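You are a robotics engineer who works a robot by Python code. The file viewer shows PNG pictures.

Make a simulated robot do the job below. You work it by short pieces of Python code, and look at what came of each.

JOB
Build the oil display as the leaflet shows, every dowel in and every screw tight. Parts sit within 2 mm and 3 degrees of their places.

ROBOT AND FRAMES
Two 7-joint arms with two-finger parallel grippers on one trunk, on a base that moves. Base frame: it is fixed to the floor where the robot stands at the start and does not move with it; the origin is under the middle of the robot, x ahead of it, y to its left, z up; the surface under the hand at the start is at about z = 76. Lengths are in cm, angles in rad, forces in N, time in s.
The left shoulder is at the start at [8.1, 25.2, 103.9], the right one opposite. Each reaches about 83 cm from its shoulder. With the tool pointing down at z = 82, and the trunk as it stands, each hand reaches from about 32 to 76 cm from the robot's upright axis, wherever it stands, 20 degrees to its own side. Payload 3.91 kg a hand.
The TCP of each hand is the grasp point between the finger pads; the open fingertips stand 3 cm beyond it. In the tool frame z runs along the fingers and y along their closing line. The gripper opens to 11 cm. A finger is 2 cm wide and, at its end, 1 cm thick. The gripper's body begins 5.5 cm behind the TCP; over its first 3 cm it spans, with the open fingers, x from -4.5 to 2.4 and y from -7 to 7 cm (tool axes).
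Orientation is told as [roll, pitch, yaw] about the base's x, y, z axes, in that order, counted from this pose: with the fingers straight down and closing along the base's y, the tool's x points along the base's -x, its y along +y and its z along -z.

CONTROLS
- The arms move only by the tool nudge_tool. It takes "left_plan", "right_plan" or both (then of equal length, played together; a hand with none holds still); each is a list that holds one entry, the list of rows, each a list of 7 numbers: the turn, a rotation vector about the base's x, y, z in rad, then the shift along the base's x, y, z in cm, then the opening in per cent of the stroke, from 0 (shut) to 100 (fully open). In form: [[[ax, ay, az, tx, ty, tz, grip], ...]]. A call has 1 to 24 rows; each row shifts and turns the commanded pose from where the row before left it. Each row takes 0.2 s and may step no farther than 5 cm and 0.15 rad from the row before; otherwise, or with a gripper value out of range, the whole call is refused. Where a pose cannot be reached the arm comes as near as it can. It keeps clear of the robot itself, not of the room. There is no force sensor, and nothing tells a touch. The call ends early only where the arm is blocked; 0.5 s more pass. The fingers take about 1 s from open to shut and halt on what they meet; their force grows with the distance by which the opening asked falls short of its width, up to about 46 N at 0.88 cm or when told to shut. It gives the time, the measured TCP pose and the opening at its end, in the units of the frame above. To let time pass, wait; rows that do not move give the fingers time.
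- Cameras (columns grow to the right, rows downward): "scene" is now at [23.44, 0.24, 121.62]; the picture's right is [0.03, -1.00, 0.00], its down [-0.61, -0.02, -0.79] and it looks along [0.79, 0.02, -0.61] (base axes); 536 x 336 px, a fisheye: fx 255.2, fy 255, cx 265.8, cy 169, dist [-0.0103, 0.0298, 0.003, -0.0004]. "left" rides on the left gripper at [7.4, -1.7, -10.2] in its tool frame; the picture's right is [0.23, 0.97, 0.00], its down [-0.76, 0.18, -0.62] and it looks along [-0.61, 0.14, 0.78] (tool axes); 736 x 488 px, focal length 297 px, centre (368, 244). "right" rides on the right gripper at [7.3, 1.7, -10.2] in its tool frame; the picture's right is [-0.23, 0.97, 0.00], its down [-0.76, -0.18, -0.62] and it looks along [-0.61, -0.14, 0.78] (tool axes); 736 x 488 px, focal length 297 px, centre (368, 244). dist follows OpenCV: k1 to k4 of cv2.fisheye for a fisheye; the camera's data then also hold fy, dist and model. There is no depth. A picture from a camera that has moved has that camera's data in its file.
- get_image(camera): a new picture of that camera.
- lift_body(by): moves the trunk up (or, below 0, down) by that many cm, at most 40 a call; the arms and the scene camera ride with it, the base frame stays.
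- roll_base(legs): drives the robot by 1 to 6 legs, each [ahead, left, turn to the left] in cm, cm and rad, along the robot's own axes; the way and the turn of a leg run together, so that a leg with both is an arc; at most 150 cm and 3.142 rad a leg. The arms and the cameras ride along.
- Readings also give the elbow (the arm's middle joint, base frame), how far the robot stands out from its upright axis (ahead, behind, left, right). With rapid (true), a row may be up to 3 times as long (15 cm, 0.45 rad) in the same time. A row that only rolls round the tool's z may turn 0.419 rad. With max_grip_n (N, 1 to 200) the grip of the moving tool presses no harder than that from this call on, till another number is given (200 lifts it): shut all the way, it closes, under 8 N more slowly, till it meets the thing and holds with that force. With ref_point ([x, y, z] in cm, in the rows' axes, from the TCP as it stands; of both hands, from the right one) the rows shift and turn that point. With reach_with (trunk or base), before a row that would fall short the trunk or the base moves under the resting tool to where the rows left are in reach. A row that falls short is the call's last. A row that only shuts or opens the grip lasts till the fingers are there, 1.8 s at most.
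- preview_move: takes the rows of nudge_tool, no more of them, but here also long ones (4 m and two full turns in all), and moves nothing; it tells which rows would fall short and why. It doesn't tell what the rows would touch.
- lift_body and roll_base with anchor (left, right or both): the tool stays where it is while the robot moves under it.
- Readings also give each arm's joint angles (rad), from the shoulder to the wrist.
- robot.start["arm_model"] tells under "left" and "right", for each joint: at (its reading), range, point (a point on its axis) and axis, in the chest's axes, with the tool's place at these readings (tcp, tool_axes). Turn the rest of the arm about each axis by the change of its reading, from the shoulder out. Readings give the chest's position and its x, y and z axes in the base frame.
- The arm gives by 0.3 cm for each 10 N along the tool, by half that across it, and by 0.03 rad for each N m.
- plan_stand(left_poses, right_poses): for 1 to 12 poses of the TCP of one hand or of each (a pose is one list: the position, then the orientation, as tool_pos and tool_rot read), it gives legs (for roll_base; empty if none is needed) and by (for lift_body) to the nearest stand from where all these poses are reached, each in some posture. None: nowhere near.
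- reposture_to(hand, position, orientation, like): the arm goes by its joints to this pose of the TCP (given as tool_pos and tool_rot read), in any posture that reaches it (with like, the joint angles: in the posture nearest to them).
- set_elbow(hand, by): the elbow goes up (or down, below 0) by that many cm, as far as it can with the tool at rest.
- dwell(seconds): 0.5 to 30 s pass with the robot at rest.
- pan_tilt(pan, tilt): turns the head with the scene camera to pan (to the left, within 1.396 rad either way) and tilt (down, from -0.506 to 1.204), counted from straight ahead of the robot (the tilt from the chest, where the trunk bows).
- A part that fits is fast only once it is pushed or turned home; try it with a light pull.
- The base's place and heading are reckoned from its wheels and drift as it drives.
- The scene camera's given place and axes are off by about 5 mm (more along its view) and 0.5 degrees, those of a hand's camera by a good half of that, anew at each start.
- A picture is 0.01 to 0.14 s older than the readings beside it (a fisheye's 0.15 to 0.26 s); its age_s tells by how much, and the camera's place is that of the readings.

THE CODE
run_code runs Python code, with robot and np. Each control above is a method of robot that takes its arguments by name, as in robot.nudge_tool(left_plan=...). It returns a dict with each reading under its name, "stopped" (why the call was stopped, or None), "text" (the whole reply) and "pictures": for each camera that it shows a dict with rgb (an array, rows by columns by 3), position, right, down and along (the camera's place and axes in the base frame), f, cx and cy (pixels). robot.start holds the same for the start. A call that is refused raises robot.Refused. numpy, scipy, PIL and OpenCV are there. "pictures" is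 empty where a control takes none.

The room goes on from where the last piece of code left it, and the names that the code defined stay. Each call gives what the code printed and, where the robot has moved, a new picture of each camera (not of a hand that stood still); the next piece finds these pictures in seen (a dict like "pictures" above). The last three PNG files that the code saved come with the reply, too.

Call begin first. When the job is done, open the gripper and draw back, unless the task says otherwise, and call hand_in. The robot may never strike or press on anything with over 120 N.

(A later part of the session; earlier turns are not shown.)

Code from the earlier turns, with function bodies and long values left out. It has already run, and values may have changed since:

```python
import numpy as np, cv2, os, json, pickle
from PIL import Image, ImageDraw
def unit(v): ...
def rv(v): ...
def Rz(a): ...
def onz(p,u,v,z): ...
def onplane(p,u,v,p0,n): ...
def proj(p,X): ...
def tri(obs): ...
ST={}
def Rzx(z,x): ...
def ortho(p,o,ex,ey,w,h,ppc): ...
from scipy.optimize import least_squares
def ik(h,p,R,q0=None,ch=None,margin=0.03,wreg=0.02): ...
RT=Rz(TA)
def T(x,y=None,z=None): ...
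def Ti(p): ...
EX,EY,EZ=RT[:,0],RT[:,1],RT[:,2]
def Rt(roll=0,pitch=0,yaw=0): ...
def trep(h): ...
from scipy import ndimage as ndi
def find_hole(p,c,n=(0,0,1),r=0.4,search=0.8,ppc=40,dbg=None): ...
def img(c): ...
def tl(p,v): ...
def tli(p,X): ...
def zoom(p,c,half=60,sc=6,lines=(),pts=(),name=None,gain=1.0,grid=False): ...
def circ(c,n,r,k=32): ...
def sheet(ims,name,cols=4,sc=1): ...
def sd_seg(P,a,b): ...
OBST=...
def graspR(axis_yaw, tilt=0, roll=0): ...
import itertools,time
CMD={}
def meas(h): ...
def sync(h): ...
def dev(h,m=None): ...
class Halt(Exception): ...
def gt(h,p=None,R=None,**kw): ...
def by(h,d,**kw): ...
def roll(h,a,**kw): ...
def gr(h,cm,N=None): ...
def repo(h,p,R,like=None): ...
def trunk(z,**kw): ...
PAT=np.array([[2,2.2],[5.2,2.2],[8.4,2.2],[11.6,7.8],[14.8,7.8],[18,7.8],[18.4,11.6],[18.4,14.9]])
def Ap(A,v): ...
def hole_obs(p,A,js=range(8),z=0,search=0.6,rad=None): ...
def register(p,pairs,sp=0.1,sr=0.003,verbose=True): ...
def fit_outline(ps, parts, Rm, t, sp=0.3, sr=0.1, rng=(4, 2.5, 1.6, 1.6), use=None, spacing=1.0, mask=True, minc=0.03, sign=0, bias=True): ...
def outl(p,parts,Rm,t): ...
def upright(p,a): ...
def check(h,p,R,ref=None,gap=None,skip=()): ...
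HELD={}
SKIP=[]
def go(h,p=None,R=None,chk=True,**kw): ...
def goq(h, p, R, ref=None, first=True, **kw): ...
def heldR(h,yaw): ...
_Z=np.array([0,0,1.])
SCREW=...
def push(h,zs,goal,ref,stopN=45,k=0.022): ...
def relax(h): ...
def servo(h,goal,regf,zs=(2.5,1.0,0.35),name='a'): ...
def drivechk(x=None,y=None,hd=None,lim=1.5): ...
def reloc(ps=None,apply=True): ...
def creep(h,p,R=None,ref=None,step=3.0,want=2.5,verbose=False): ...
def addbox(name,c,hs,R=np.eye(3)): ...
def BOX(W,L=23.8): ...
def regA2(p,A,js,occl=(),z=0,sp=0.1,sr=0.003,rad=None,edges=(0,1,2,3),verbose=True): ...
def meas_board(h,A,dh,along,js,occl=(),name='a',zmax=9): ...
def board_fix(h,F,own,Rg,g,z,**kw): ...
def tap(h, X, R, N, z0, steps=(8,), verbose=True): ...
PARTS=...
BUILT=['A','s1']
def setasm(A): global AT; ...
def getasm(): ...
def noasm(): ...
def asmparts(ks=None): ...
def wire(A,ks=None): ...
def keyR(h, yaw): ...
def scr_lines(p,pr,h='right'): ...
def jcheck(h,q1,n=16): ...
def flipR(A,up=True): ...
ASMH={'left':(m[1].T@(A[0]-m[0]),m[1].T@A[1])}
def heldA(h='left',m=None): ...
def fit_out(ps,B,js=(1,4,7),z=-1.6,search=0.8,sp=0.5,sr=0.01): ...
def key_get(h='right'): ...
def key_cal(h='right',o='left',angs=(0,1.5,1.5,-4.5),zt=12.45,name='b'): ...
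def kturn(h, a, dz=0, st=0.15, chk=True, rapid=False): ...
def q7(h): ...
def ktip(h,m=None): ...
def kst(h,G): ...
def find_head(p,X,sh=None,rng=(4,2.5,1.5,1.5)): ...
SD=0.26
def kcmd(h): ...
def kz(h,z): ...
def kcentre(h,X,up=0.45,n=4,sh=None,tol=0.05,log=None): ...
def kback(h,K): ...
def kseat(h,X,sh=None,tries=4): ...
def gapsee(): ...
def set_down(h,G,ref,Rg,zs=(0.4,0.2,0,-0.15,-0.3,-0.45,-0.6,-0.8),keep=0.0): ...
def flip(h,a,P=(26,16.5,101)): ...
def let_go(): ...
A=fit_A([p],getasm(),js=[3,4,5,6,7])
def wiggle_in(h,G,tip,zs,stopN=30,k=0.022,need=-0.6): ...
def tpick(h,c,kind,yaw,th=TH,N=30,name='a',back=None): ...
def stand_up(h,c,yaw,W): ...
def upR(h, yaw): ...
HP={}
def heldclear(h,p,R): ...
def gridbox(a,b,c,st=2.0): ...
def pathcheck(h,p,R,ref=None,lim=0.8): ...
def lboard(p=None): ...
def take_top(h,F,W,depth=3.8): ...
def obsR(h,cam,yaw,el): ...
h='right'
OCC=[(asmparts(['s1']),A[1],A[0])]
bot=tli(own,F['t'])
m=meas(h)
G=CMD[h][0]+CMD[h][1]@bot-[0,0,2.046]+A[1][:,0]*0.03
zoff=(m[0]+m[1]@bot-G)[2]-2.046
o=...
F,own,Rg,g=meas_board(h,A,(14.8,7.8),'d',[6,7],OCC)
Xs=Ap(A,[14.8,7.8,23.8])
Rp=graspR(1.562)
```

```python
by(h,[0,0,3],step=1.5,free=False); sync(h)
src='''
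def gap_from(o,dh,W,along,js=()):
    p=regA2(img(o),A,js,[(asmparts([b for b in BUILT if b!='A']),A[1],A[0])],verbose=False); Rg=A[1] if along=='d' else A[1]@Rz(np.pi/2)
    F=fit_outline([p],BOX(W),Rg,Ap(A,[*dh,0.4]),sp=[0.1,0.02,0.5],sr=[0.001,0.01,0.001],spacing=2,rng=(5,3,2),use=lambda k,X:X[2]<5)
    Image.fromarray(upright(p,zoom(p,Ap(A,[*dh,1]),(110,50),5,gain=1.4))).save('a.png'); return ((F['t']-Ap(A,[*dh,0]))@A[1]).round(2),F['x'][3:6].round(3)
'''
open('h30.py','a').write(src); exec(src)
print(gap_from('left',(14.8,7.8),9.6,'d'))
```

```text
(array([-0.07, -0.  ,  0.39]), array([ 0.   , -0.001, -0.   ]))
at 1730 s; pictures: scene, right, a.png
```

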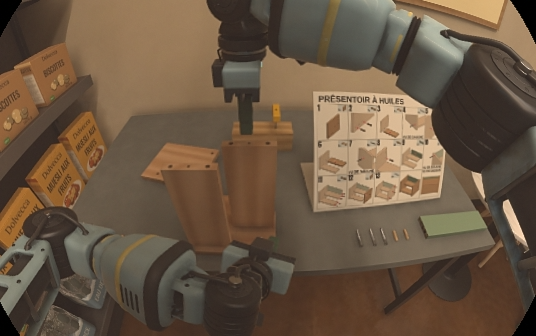

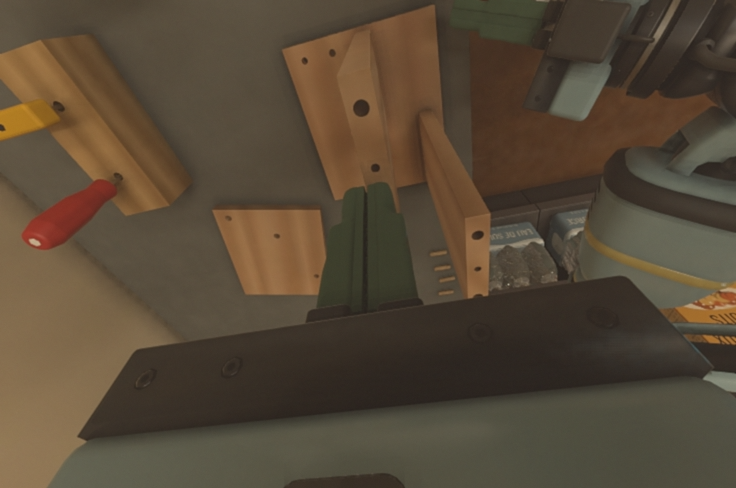

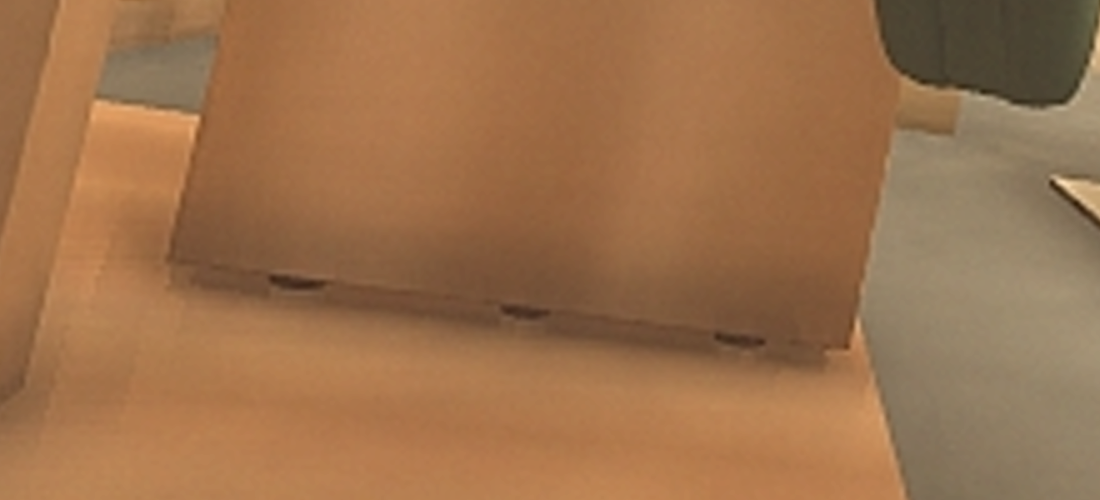

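```python
SKIP[:]=[]
gt('left',[-2,8,100],Rt(0,-0.7,-0.3)); gt('left',[-2,20,112],Rt(0,-0.45,-0.2)); gt('left',[2,30,114],Rt(0,-0.4,0)); trep('left')
gt(h,[6,-12,108],Rt(0,-0.3,0.8)); gt(h,[2,-18,98],Rt(0,-0.4,0.5)); tpick(h,[9.8,-19],'s',0.0); trep(h)
by(h,[-3,0,10]); goq(h,T(3,-14,106),heldR(h,0.0),ref=HELD[h]['tip']); p=img(h); zoom(p,tl(p,HELD[h]['tip']),(30,36),8,scr_lines(p,p),gain=1.5,name='b',grid=True); print(proj(p,tl(p,HELD[h]['tip'])))
```

```text
left T [  1.855  29.987 113.85 ] [-0.001 -0.402  0.004] gap 0.0 q [2.396, 0.998, -1.241, 2.133, 1.667, -1.822, 1.161] elb [-15.886  55.432 118.55 ] t 1735.5
{'c': array([  9.65, -19.  ,  76.4 ]), 'yaw': np.float64(0.0), 'score': np.float32(0.325)}
gap 0.56 0.56
right T [  6.63  -19.066  82.79 ] [ 0.009  0.841 -3.108] gap 0.56 q [1.953, 0.949, -1.998, 2.243, 0.26, -1.168, -1.45] elb [-16.014 -46.536 107.11 ] t 1748.5
[360.893 144.541]
at 1753 s; pictures: scene, right, left, a.png, b.png
```

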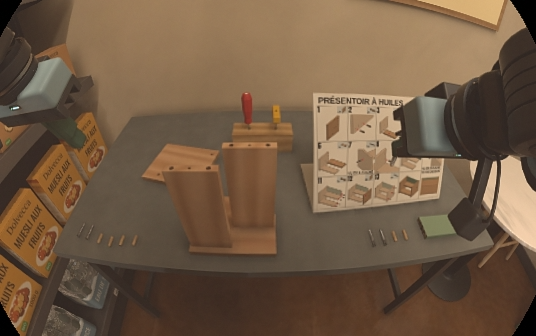

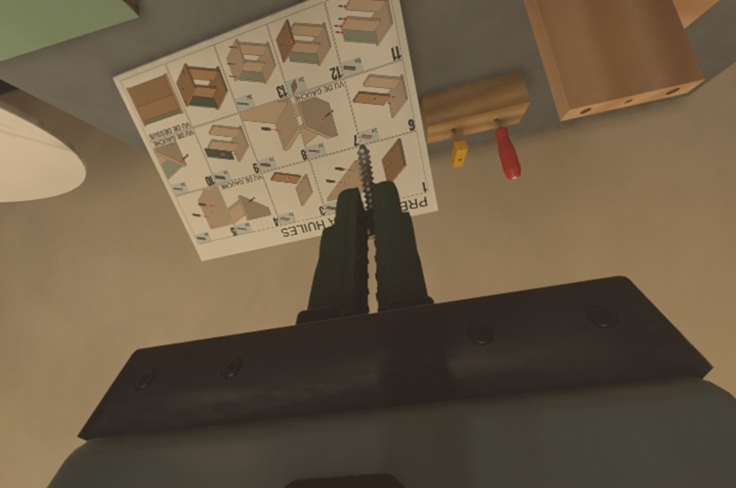

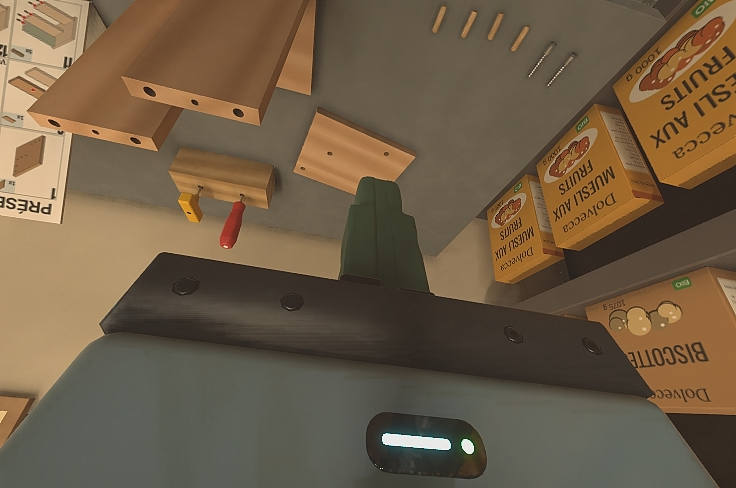

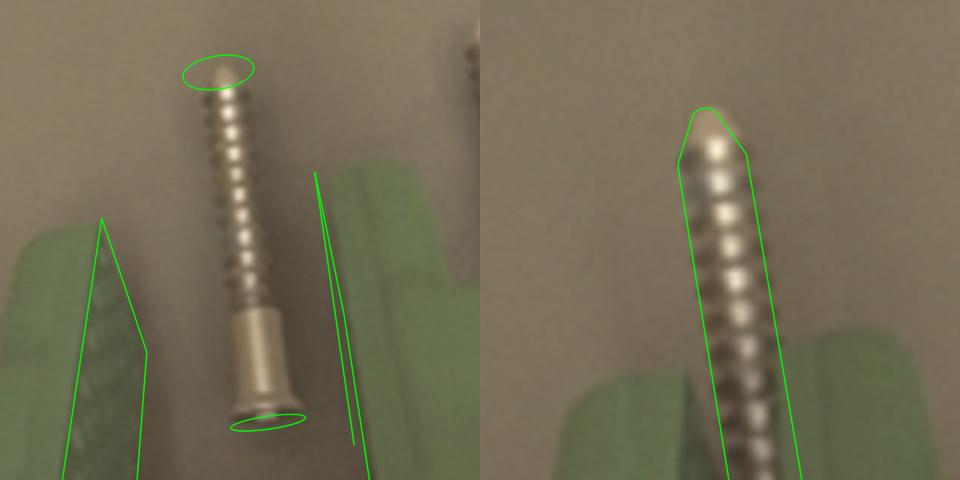

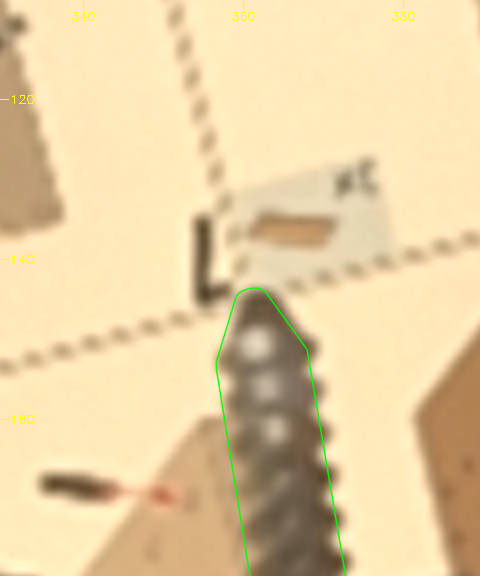

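```python
src='''
def to_work():
    gt('right',[-3,-18,112],Rt(0,-0.25,0)); trunk(119.6); drivechk(-13.7,2.6); gt('right',[23,-17,117],Rt(0,-0.2,0)); reloc()
def grab_asm(zg=8):
    h='left'; A=getasm(); R=flipR(A); SKIP[:]=[]; gt(h,[27,24,116]); gr(h,3.6)
    q,e=ik(h,T(22,22,112),R,[1.34,1.41,-1.18,2.17,-0.09,0.87,-1.7]); c=jcheck(h,q); print(c)
    if c[0]<2: raise Halt()
    repo(h,T(22,22,112),R,like=q); gt(h,[18,27,100]); go(h,Ap(A,[-6,2.2,11])); p=img(h)
    F=fit_outline([p],asmparts(),A[1],A[0],sp=[0.2,0.2,0.02],sr=[0.002,0.002,0.01],spacing=2,rng=(6,4,2.5,1.6)); print(F['x'].round(3),F['n'],F['med'])
    A=(F['t']*[1,1,0]+[0,0,77.6],F['R']); setasm(A); R=flipR(A); zoom(p,[368,160],(260,160),1.8,wire(A),gain=1.2,name='a')
    if np.linalg.norm(F['x'][:2])>0.6: raise Halt()
    SKIP[:]=['s1','A']; go(h,Ap(A,[-4,2.2,zg]),R); go(h,Ap(A,[4.9,2.2,zg]),step=2); gr(h,2.0,N=200); w=gr(h,0); m=meas(h); print('gap',w,dev(h,m))
    ASMH[h]=(m[1].T@(A[0]-m[0]),m[1].T@A[1]); print(gapsee()); noasm(); SKIP[:]=[]
    by(h,[0,0,2],step=0.7,free=False); print(dev(h),gapsee(),ST[h+'_finger_gap']); p=img(h); zoom(p,[368,160],(260,160),1.8,wire(heldA()),gain=1.2,name='b')
def gapsee(js=(3,4,5,6,7)):
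    p=img('left'); B=heldA('left',(p['tp'],p['tR'])); O=hole_obs(p,B,js,search=0.7)
    if not O: return None
    f=least_squares(lambda x:np.r_[np.concatenate([proj(p,Ap(B,np.array([*PAT[j],0])+x))-uv for _,j,uv in O]),x[0]/0.01,x[1]/0.2],np.zeros(3)); return f.x.round(2),len(O)
'''
open('h31.py','w').write(src); exec(src)
HELD['right']['tip']=HELD['right']['tip']+[0,0.045,0]
to_work(); grab_asm()
```

```text
chest [-40.082   4.843 119.74 ]
base (array([-13.938,   2.912]), np.float64(-0.02486670625123355)) took 2.7
reloc [ 0.054  0.284 -0.003] 801 med 0.25
(9.0, 'store', 'upper', np.float64(1.0))
<string>:8: UserWarning: Gimbal lock detected. Setting third angle to zero since it is not possible to uniquely determine all angles.
[ 0.448 -0.253  0.134  0.     0.005  0.005 -0.031] [505] 0.11625843325499
gap 1.62 (array([ 0.007, -0.031,  0.105]), array([-0.002,  0.   ,  0.005]))
(array([-0.  ,  0.11,  0.16]), 2)
(array([0.13 , 0.009, 0.033]), array([-0.004,  0.001,  0.005])) (array([-0.  ,  0.1 ,  0.15]), 2) 1.62
at 1774 s; pictures: scene, right, left, a.png, b.png
```

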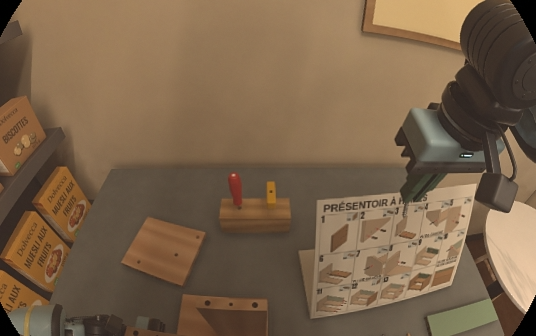

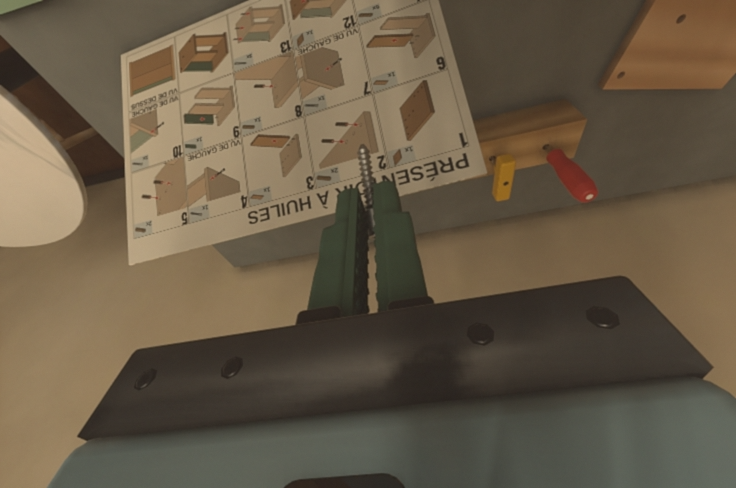

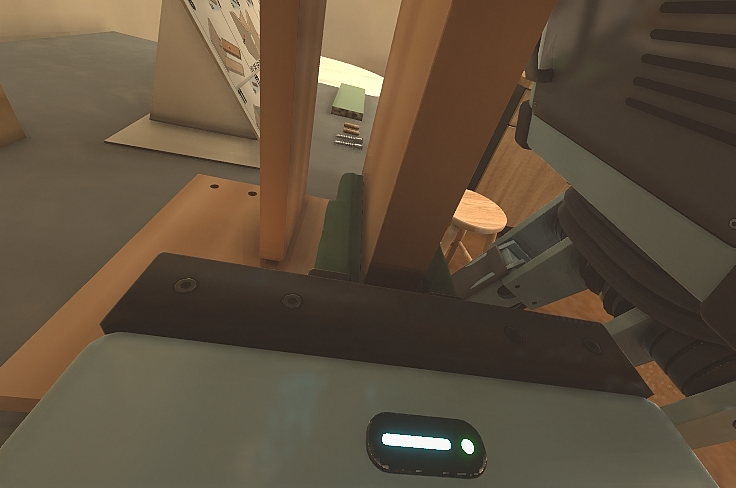

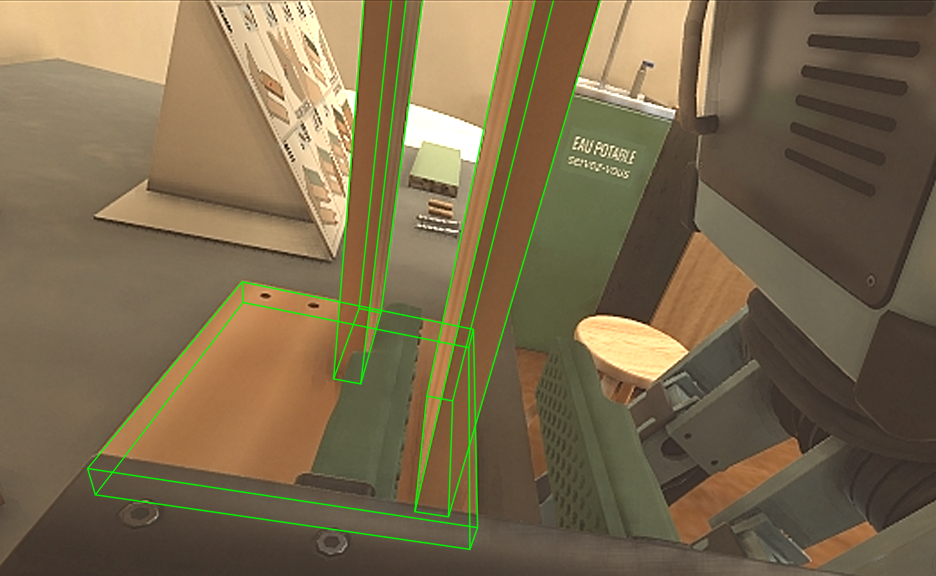

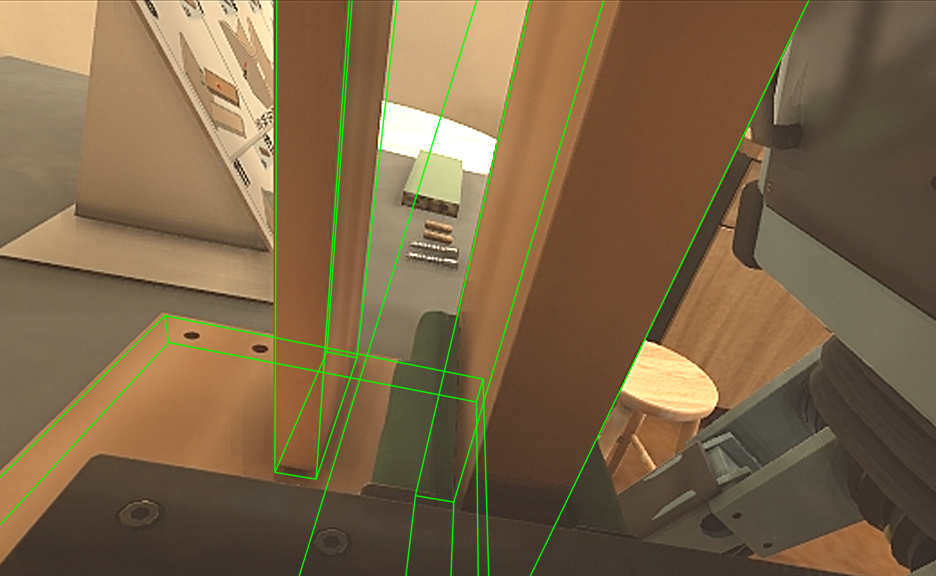

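```python
h='left'; gt(h,[13,17,92],step=2.5); flip(h,-np.pi,P=(25.5,17,102)); print(dev(h),gapsee())
t,Rl=ASMH[h]; foot=t+Rl@[14.8,7.8,24.19]; RgF=RT@np.array([[0,-1,0],[-1,0,0],[0,0,-1.]])
set_down(h,T(18.9,5.4,76),foot,RgF,keep=0.25); B=heldA(); setasm(B); print(Ti(B[0]),RT.T@B[1],gapsee())
```

```text
flip (3.8, 'key') 2.9 -1.96
(array([ 0.037, -0.001, -0.002]), array([ 0.001, -0.001,  0.   ])) (array([-0.  ,  0.15,  0.22]), 2)
down [(0.4, 0.5), (0.2, 0.34), (0, 0.22), (-0.15, 0.2), (-0.3, 0.2)] (array([0.092, 0.102, 0.189]), array([-0.005,  0.008,  0.001]))
[ 26.8    20.237 100.224] [[-0.004 -1.    -0.007]
 [-1.     0.004 -0.007]
 [ 0.007  0.007 -1.   ]] (array([-0.  ,  0.14,  0.22]), 2)
at 1789 s; pictures: scene, left
```

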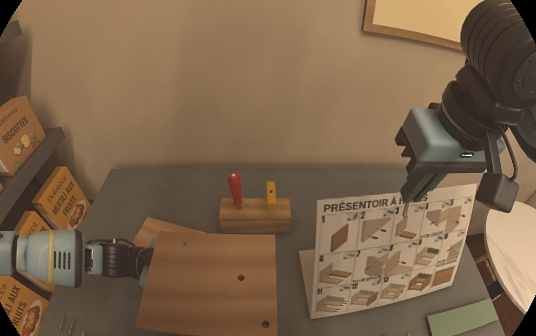

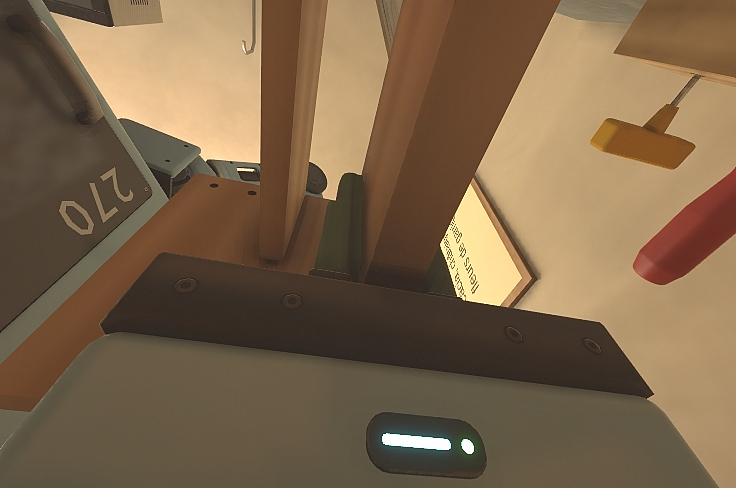

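```python
h='right'; tip=HELD[h]['tip']; Hh=Ap(B,[*PAT[4],-1.6]); print(Ti(Hh))
for yaw in (0.8,1.2,1.5,1.8): print(yaw,check(h,Hh+[0,0,-2],heldR(h,yaw),tip,skip=PARTS),check(h,Hh+[0,0,6],heldR(h,yaw),tip)[0::2])
src='''
def regH(p,X,r=0.53):
    d=find_hole(p,X,r=r,search=0.4)
    return register(p,[(X,d['uv'])],verbose=False) if d and d['score']>0.25 and d['rms']<0.03 else p
def screw_in(h,B,j,yaw,z=-1.6,js=None,first=None):
    tip=HELD[h]['tip']; Hh=Ap(B,[*PAT[j],z]); ps=[]; js=js or [j]
    for P,R in first or (): go(h,P,R); ps.append(img(h))
    for zz in (6,3.5,1.6): go(h,Hh+[0,0,zz],heldR(h,yaw),ref=tip); ps.append(img(h))
    B2=fit_out(ps,B,js=js,z=z); Hh=Ap(B2,[*PAT[j],z]); print(Ti(Hh)); SKIP[:]=list(PARTS)
    G=servo(h,Hh,lambda p:regH(p,Hh),zs=(1.6,0.9,0.55),name='b'); zs=[-0.2,-0.55,-0.9,-1.3,-1.7,-2.0,-2.3,-2.6]
    o=wiggle_in(h,G,tip,zs,10,need=-1.6); return Hh,B2,G,o
def screw_leave(h,Hh,yaw):
    relax(h); gr(h,1.3); gr(h,2.6); f=np.array([np.cos(yaw),np.sin(yaw),0]); by(h,-f*2.2+[0,0,1.0],step=1.5,free=False); by(h,-f*2+[0,0,1.5],step=1.5); p=img(h); HELD.pop(h); SKIP[:]=[]
    Image.fromarray(upright(p,zoom(p,Hh+[0,0,1.5],(50,50),6,outl(p,SCREW,RT,Hh+[0,0,-2.1]),gain=1.6))).save('a.png'); by(h,[0,0,4])
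'''
open('h31.py','a').write(src); exec(src)
Hh,B2,Gs,o=screw_in(h,B,4,1.4,js=[4,7],first=[(T(22,-4,114),Rt(0,-0.1,0.8)),(T(21,7,111),Rt(0,0,1.2))])
```

```text
[ 18.957   5.478 101.986]
0.8 (np.float64(0.7559161839361882), (14.8, 'leaflet', 'body'), array([ 2.49,  0.27, -1.96,  2.48,  0.92, -0.95,  1.72])) (np.float64(5.139261699903537e-05), array([ 2.05,  0.37, -1.31,  2.47,  1.19, -1.47,  1.31]))
1.2 (np.float64(7.823863727790931e-05), (12.0, 'leaflet', 'body'), array([ 1.79,  0.55, -1.41,  2.45,  1.09, -1.16,  0.73])) (np.float64(2.763851048799038e-05), array([ 1.92,  0.52, -1.22,  2.4 ,  1.36, -1.25,  0.71]))
1.5 (np.float64(4.6699411485844294e-05), (10.5, 'leaflet', 'body'), array([ 1.72,  0.59, -1.33,  2.33,  1.37, -1.07,  0.22])) (np.float64(4.111686036209116e-05), array([ 1.81,  0.53, -1.13,  2.29,  1.57, -1.22,  0.24]))
1.8 (np.float64(5.822033013445519e-05), (10.1, 'leaflet', 'body'), array([ 1.6 ,  0.54, -1.2 ,  2.18,  1.62, -1.19, -0.26])) (np.float64(5.0711246970248725e-05), array([ 1.69,  0.47, -1.02,  2.14,  1.75, -1.34, -0.17]))
out [-0.15  0.06 -0.3 ] [-0.001  0.002 -0.   ] [4, 7, 4, 4, 4, 4] rms px 1.04
[ 18.805   5.534 101.683]
 move [-0.08  0.06 -0.67]
 move [ 0.01 -0.03 -0.42]
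 rest [-0.007 -0.038  0.55 ]
  cmd -0.20 at -0.17  1 N [-0.04 -0.06];  cmd -0.55 at -0.49  2 N [ 0.05 -0.03];  cmd -0.90 at -0.57  15 N [ 0.07 -0.1 ];
  cmd -0.90 at -0.87  1 N [-0.05 -0.07];  cmd -1.30 at -1.34  -1 N [ 0.   -0.06];  cmd -1.70 at -1.74  -1 N [-0.03 -0.07];  cmd -2.00 at -1.95  2 N [ 0.06 -0.12];  cmd -2.30 at -2.07  10 N [-0.05 -0.07];
at 1805 s; pictures: scene, right, left, b.png
```

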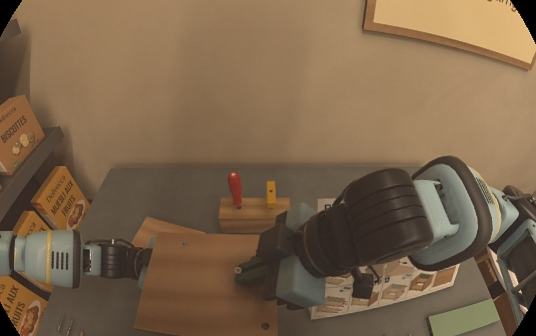

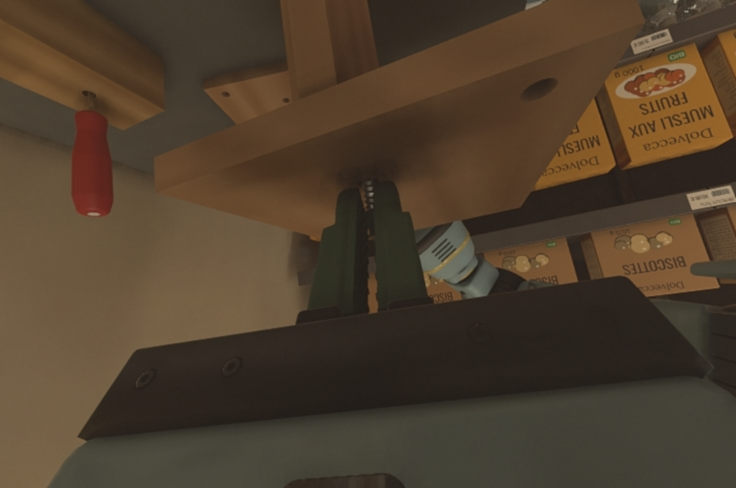

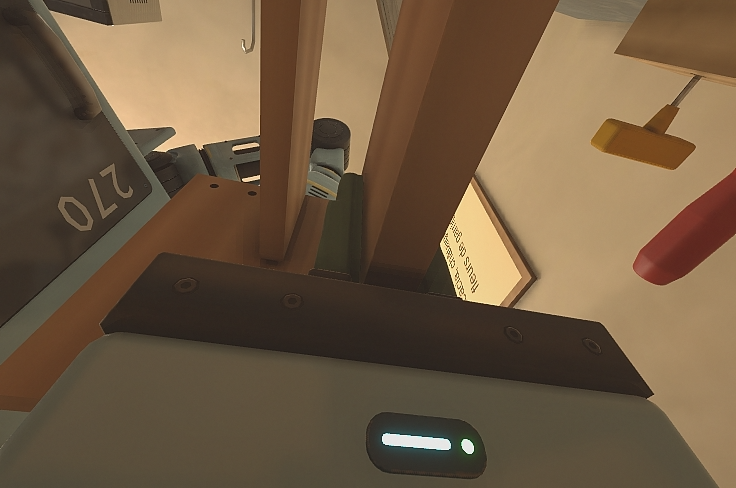

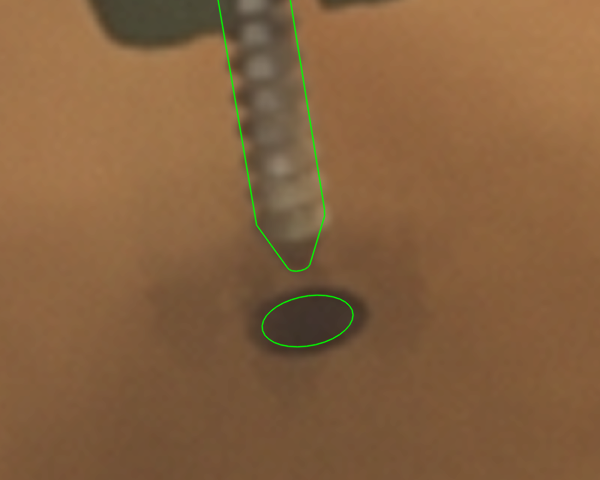

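```python
src='''
def key_fetch(h='right'):
    gr(h,9.8); z=max(Ti(CMD[h][0])[2],112); goq(h,T(32,3,z),graspR(1.57)); creep(h,T(47.3,0.3,104),graspR(1.57)); creep(h,T(47.3,0.3,96.5)); key_get(h)
    gt(h,[44,0.5,102],graspR(1.57)); S=np.pi/3; key_cal(angs=(0,S,S,S,-4*S,-S)); roll(h,2*S)
def shaft_tip(p,X,axis,r=0.215,show_=None,sign=0):
    Rm=Rzx(axis,X-p['position']); P=[np.vstack([circ([0,0,0],_Z,r,12),circ([0,0,7],_Z,r,12)])]
    g=p['rgb'].astype(np.float32); best=(-1,0); smp=lambda W:(lambda uv:np.stack([ndi.map_coordinates(g[...,c],[uv[:,1],uv[:,0]],order=1) for c in range(3)],1))(proj(p,W))
    for s_ in np.arange(-0.7,0.71,0.04):
        v=np.array([smp(X+Rm[:,1]*(s_+o)+np.outer(np.linspace(0.7,3,12),axis)).mean(0) for o in (-0.42,-0.12,0,0.12,0.42)])
        sc=np.linalg.norm(v[1:4]-(v[0]+v[4])/2,axis=1).sum()-np.linalg.norm(v[0]-v[4])*1.5
        if sc>best[0]: best=(sc,s_)
    X=X+Rm[:,1]*best[1]; ts=np.arange(-0.8,0.8,0.02); v=smp(X+np.outer(ts,axis)).sum(1); X=X+axis*ts[np.abs(np.gradient(ndi.gaussian_filter1d(v,3))).argmax()]
    F=fit_outline([p],P,Rm,X,sp=[0.005,0.3,0.3],sr=[0.01,0.002,0.002],spacing=0.7,rng=(2.0,1.5,1.5),use=lambda k,X:X[2]<4,bias=False,minc=0.012,sign=sign)
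    if show_ is not None: show_.append(zoom(p,F['t']+axis*1.0,(20,28),5,outl(p,P,F['R'],F['t']),gain=1.2))
    return proj(p,F['t'])
'''
open('h31.py','a').write(src); exec(src)
screw_leave(h,Hh,1.4); addbox('screw',Ti(Hh)+[0,0,1.5],[0.5,0.5,1.5]); key_fetch(); print(HELD[h])
```

```text
creep [ 47.3   0.3 104. ] [(9.9, 'red', 'finger'), (10.4, 'leaflet', 'finger')] q [ 1.98 -0.04 -1.51  0.77  1.56 -1.64 -0.79]
creep [47.3  0.3 96.5] [(3.7, 'key', 'finger'), (7.1, 'red', 'body')] q [ 1.85 -0.03 -1.53  0.77  1.49 -1.54 -0.78]
hole [47.11  0.15 83.05] 0.53 0.26 top [47.17  0.2  89.66] 0.39 0.69 axis [0. 0. 1.] fit [-0.008 -0.1    0.009  0.068 -0.001 -0.002  0.176] [322]
gap 7.51 (array([-0.043,  0.014,  0.107]), array([ 0.002,  0.002, -0.002]))
tip [-0.044 -0.123 12.449 -0.497 -1.143] res [-0.99  0.3   0.47  0.36 -0.09 -0.43  0.11  0.19  1.11 -0.67 -0.6   0.27] top [ 0.026  0.064 -0.5  ] 0.398
{'kind': 'key', 'tip': array([-0.044, -0.123, 12.449]), 'ut': array([-0.005, -0.014,  1.   ]), 'top': array([ 0.026,  0.064, -0.5  ])}
at 1834 s; pictures: scene, right, a.png, b.png
```

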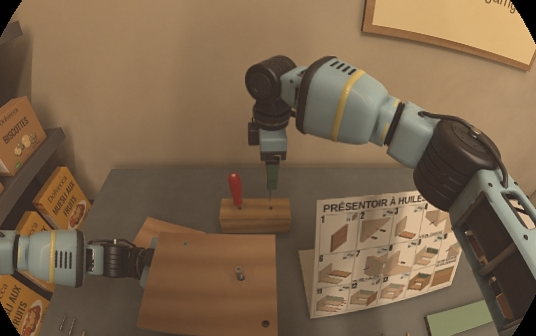

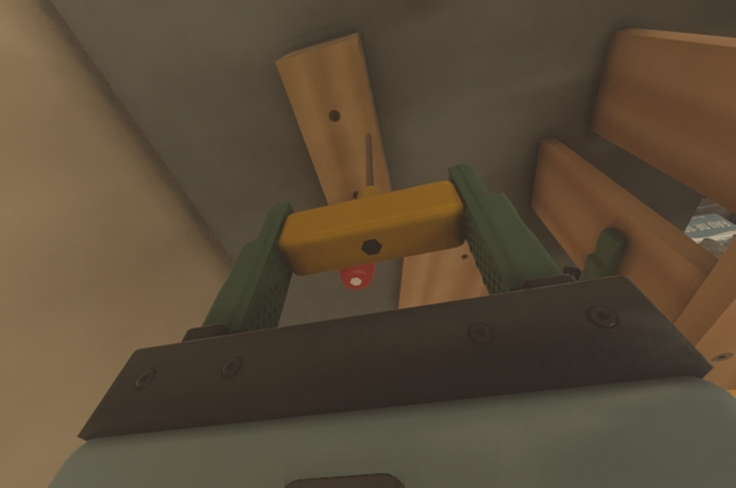

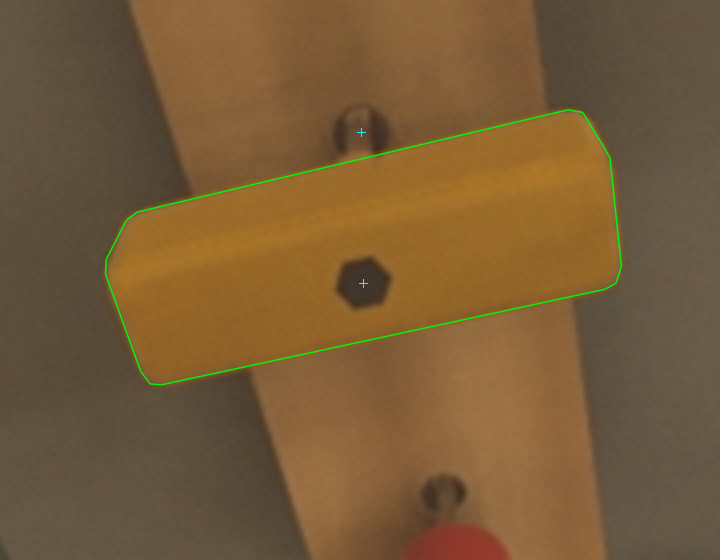

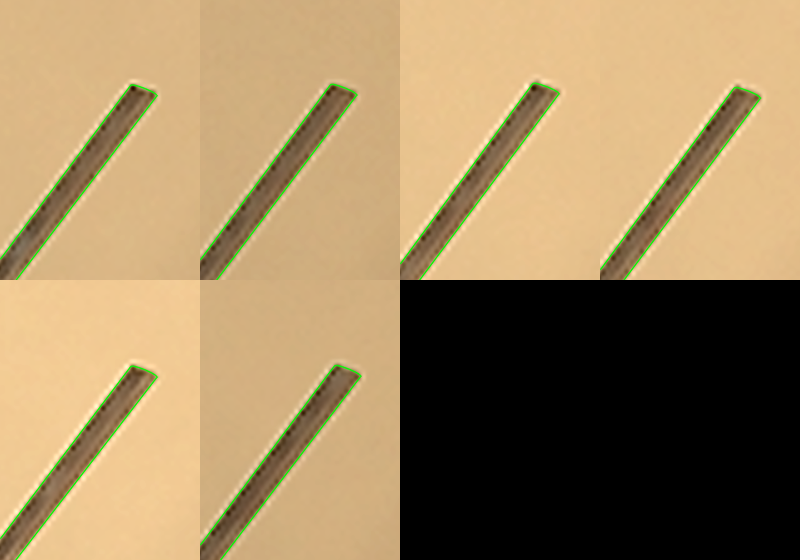

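```python
src='''
def kfollow(h,m=None,th=0.13):
    d=(ktip(h,m)-kcmd(h))*[1,1,0]; n=np.linalg.norm(d)
    if n>th: go(h,CMD[h][0]+d*min(0.9,0.5/n),chk=False,free=False)
    return n
def kdrive(h,K,chunk,press=0.55,tq=0.03,log=None,first=0.26,see=None,end=2.72):
    kz(h,K['head'][2]-SD-press); a=first
    while True:
        room=np.floor((end-q7(h))/0.975/(np.pi/24))*np.pi/24; a=min(a,room)
        if a<0.12: return False
        dz=-0.3*a/2/np.pi; kturn(h,a,dz); K['turn']+=a; m=meas(h); X=ktip(h,m); e=dev(h,m)[1][2]
        zp=K['head'][2]+dz; K['head']=np.r_[K['head'][:2],zp+0.4*(X[2]+SD-zp)]; n=kfollow(h,m)
        if log is not None: log.append('%.2f/%.3f/%.2f'%(X[2]+SD-K['face'],e,n)+(str(see()) if see else ''))
        K['tq']=e
        if e>tq: return True
        a=chunk
def kout(h,K):
    zh=K['head'][2]
    for i in range(3):
        m=meas(h); e=dev(h,m)[1][2]
        if e<0.008: break
        kturn(h,-min(e*2.0+0.01,0.1)); kfollow(h)
    kturn(h,-0.02,zh-SD-kcmd(h)[2]); kfollow(h); kz(h,zh+0.9)
    for i in range(4):
        if ktip(h)[2]>zh+0.4: break
        print('  stuck',kst(h,K['head'])); kfollow(h); kturn(h,0.03*(1 if dev(h)[1][2]<0 else -1),0.2)
    else: raise Halt()
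def kstart(h,Hh,ht=2.9,name='a'):
    tip=HELD[h]['tip']; S0=Hh+[0,0,ht]; sh=[]; lg=[]; z=Ti(S0)[2]+4
    cur=Ti(kcmd(h))
    if np.linalg.norm(cur[:2]-Ti(S0)[:2])>12: gt(h,[cur[0]-2,cur[1],z+1],keyR(h,1.57),ref=tip)
    elif cur[2]<z-0.5: by(h,[0,0,z-cur[2]])
    go(h,S0+[0,0,4],ref=tip); kturn(h,-2.7-q7(h),st=0.3); sync(h); go(h,S0+[0,0,2.2],rv(np.cross(CMD[h][1]@HELD[h]['ut'],-EZ))@CMD[h][1],ref=tip); SKIP[:]=list(PARTS)+['screw']
    Y=kcentre(h,S0,up=1.3,sh=sh,log=lg,n=3); Y=kcentre(h,Y,up=0.55,sh=sh,log=lg); zs=[]
    for z in (0.1,-0.15,-0.4,-0.65,-0.9):
        kz(h,Y[2]+z); a=ktip(h)[2]-Y[2]; zs.append(round(float(a),2))
        if a-z>0.22: break
    for i in range(5): kturn(h,0.21); zs.append(round(float(ktip(h)[2]-Y[2]),2))
    kz(h,Y[2]+min(zs)-0.5); a=ktip(h)[2]; p=img(h); Y2,k,md=find_head(p,np.r_[Y[:2],a+SD],sh); off=(tl(p,tip)-Y2)[:2]
    print(lg,zs,'bottom %.2f'%(a-Y[2]),'off',off.round(2)); sheet(sh,name,cols=5,sc=0.8)
    return dict(head=np.r_[Y[:2],a+SD],face=Hh[2],turn=0.0)
def stroke(h,K,chunk=1.7,sh=None,**kw):
    t=time.time(); kback(h,K); Y,lg=kseat(h,K['head'],sh); K['head']=np.r_[Y[:2],K['head'][2]]; l2=[]
    r=kdrive(h,K,chunk,log=l2,**kw); print(lg,' '.join(l2),'turns %.1f'%(K['turn']/2/np.pi),'%ds'%(time.time()-t)); return r
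'''
open('h31.py','a').write(src); exec(src)
pr=img(h); tip=HELD[h]['tip']; sh=[]; uv=shaft_tip(pr,tl(pr,tip),-pr['tR']@HELD[h]['ut'],show_=sh); t2=tli(pr,onplane(pr,*uv,tl(pr,tip),pr['tR'][:,2])); print(t2); sheet(sh,'b',sc=2)
if np.linalg.norm(t2-tip)<0.15: HELD[h]['tip']=(tip+t2)/2
K=kstart(h,Hh); l2=[]; kdrive(h,K,1.2,log=l2); print(l2)
```

```text
[ 0.108  0.427 12.449]
[0.11, 0.06, 0.31, 0.14, 0.25, 0.16, 0.29] [0.17, -0.13, -0.45, -0.63, -0.9, -0.92, -0.87, -0.91, -0.83, -0.89] bottom -1.45 off [-0.    0.05]
['1.12/0.004/0.11', '1.07/0.001/0.06', '1.10/0.001/0.07', '0.88/0.004/0.17', '0.87/0.003/0.11']
at 1862 s; pictures: scene, right, left, b.png, a.png
```

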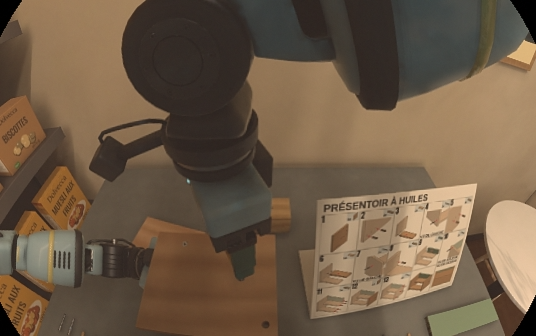

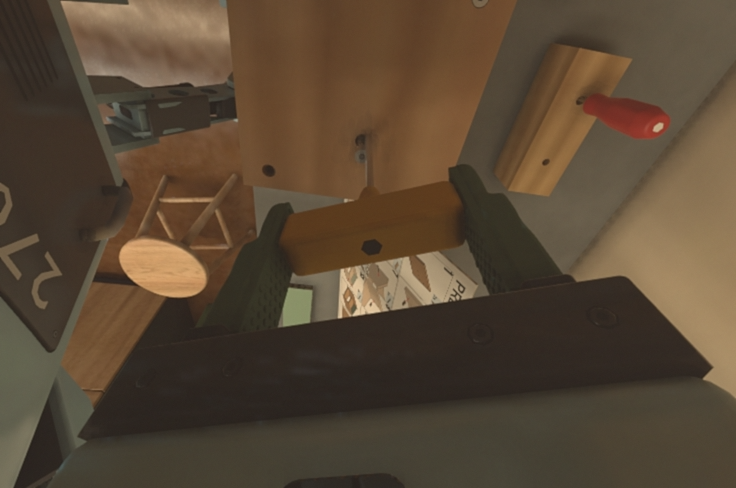

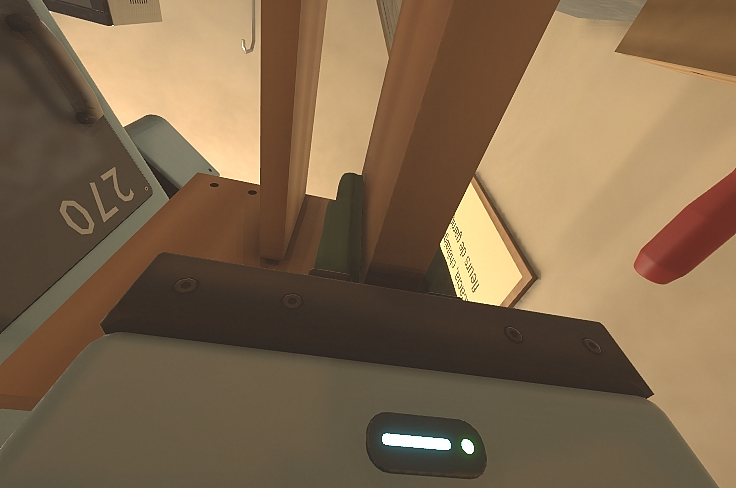

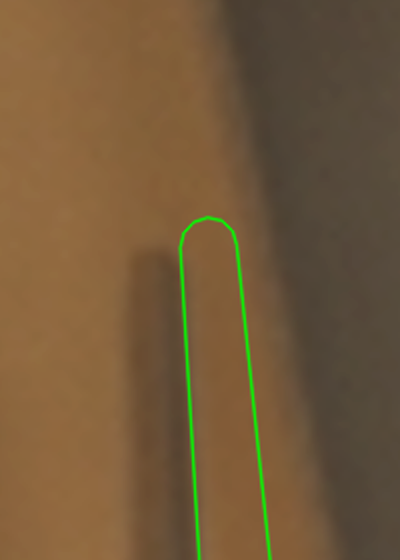

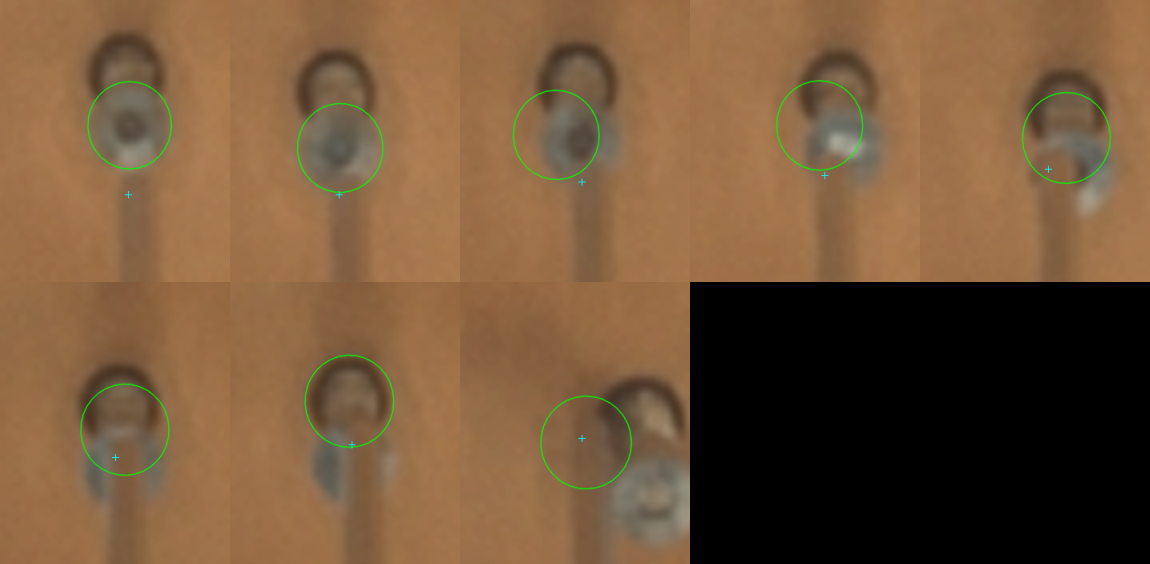

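```python
src='''
def find_head(p,X,sh=None,search=0.55,r=0.5):
    h=p['h']; ppc=30; w=2*(search+1.0); e1=unit((p['position']-X)*[1,1,0]); e2=np.cross(EZ,e1); o=X-e1*w/2-e2*w/2
    a=ortho(p,o,e1,e2,w,w,ppc).astype(np.float32); g=np.log((a[...,2]+10)/(a[...,0]+10)); n=g.shape[0]; cx,cy=np.meshgrid((np.arange(n)+.5)/ppc-w/2,(np.arange(n)+.5)/ppc-w/2)
    ok=np.ones_like(g,bool)
    if HELD.get(h,{}).get('kind')=='key':
        tip=HELD[h]['tip']; ends=[onz(p,*proj(p,tl(p,tip-HELD[h]['ut']*s_)),X[2])-X for s_ in (0,5)]; A_,B_=[np.array([q@e1,q@e2,0]) for q in ends]
        ok=sd_seg(np.stack([cx,cy,0*cx],-1).reshape(-1,3),A_,B_).reshape(n,n)>0.33
    bg=np.median(g[np.hypot(cx,cy)>1.2]); hi=np.percentile(g[ok&(np.hypot(cx,cy)<search+0.5)],92); f=np.clip((g-bg)/max(hi-bg,0.05),0,1); f=np.clip((f-0.25)/0.45,0,1)
    def sc(x):
        d=np.hypot(cx-x[0],cy-x[1]); t=1/(1+np.exp(np.clip((d-r)/0.04,-30,30))); wt=ok*(d>0.24)*np.where((cx-x[0]>0)&(abs(cy-x[1])<0.5)&(d>r),0.5,1)
        return ((f-0.42)*t*wt).sum()-0*1
    k=int(r*ppc)+3; yy,xx=np.mgrid[-k:k+1,-k:k+1]/ppc; d=np.hypot(xx,yy); ker=(1/(1+np.exp((d-r)/0.04))*np.clip((d-0.15)/0.12,0.25,1)).astype(np.float32)
    S=cv2.filter2D(((f-0.42)*ok).astype(np.float32),-1,ker/ker.sum(),borderType=cv2.BORDER_CONSTANT); S[np.hypot(cx,cy)>search]=-9
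    iy,ix=np.unravel_index(S.argmax(),S.shape); wv=np.clip(S-(S.max()-0.02),0,None); Y=X+e1*(wv*cx).sum()/wv.sum()+e2*(wv*cy).sum()/wv.sum()
    if sh is not None: sh.append(zoom(p,X,(18,22),7,[circ(Y,EZ,0.52)],pts=[tl(p,HELD[h]['tip'])],gain=1.5))
    return Y,int(S.max()*100),float(hi-bg)
def kcentre(h,X,up=0.45,n=4,sh=None,tol=0.05,log=None):
    for i in range(n):
        p=img(h); Y,k,md=find_head(p,X,sh); e=Y+[0,0,up]-tl(p,HELD[h]['tip']); d=np.linalg.norm(e[:2])
        if log is not None: log.append('%.2f(%d)'%(d,k))
        if d>1.1 or k<12: print('head lost',e,k,md); raise Halt()
        if d<tol and abs(e[2])<0.2: break
        go(h,CMD[h][0]+e*[0.85,0.85,0.8],chk=False,free=False); X=Y
    m=meas(h); CMD[h]=(CMD[h][0]+[0,0,0.7*(m[0]-CMD[h][0])[2]],rv(EZ*0.7*dev(h,m)[1][2])@CMD[h][1])
    return Y
'''
open('h31.py','a').write(src); exec(src)
HELD[h]['tip']=np.array([-0.06,-0.02,12.45]); HELD[h]['ut']=unit(HELD[h]['tip']-HELD[h]['top'])
e=(kcmd(h)-Hh)*[1,1,0]; print(Ti(kcmd(h)),Ti(Hh)); go(h,CMD[h][0]+unit(e)*0.3,chk=False,free=False); kz(h,Hh[2]+5.5); sync(h); S0=Hh+[0,0,2.9]
go(h,S0+[0,0,2.2],ref=HELD[h]['tip']); sh=[]; ob=[]
for i in range(6):
    p=img(h); Y,k,md=find_head(p,S0,sh); print('%.2f'%q7(h),Ti(Y).round(2),k,round(md,2)); ob.append((p,*proj(p,Y)))
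    if i<5: kturn(h,-1.06,st=0.3)
Y,res=tri(ob); print(Ti(Y),res); sheet(sh,'a',cols=6)
```

```text
[ 19.262   6.131 102.365] [ 18.805   5.534 101.683]
2.66 [ 18.75   5.56 104.58] 46 0.32
1.73 [ 18.6    5.51 104.58] 51 0.27
0.75 [ 18.72   5.37 104.58] 47 0.3
-0.27 [ 18.8    5.25 104.58] 48 0.33
-1.31 [ 18.72   5.44 104.58] 47 0.44
-2.37 [ 18.79   5.41 104.58] 43 0.62
[ 18.732   5.421 104.291] [0.83, 1.06, 0.71, 1.22, 1.29, 0.99]
at 1872 s; pictures: scene, right, left, a.png
```

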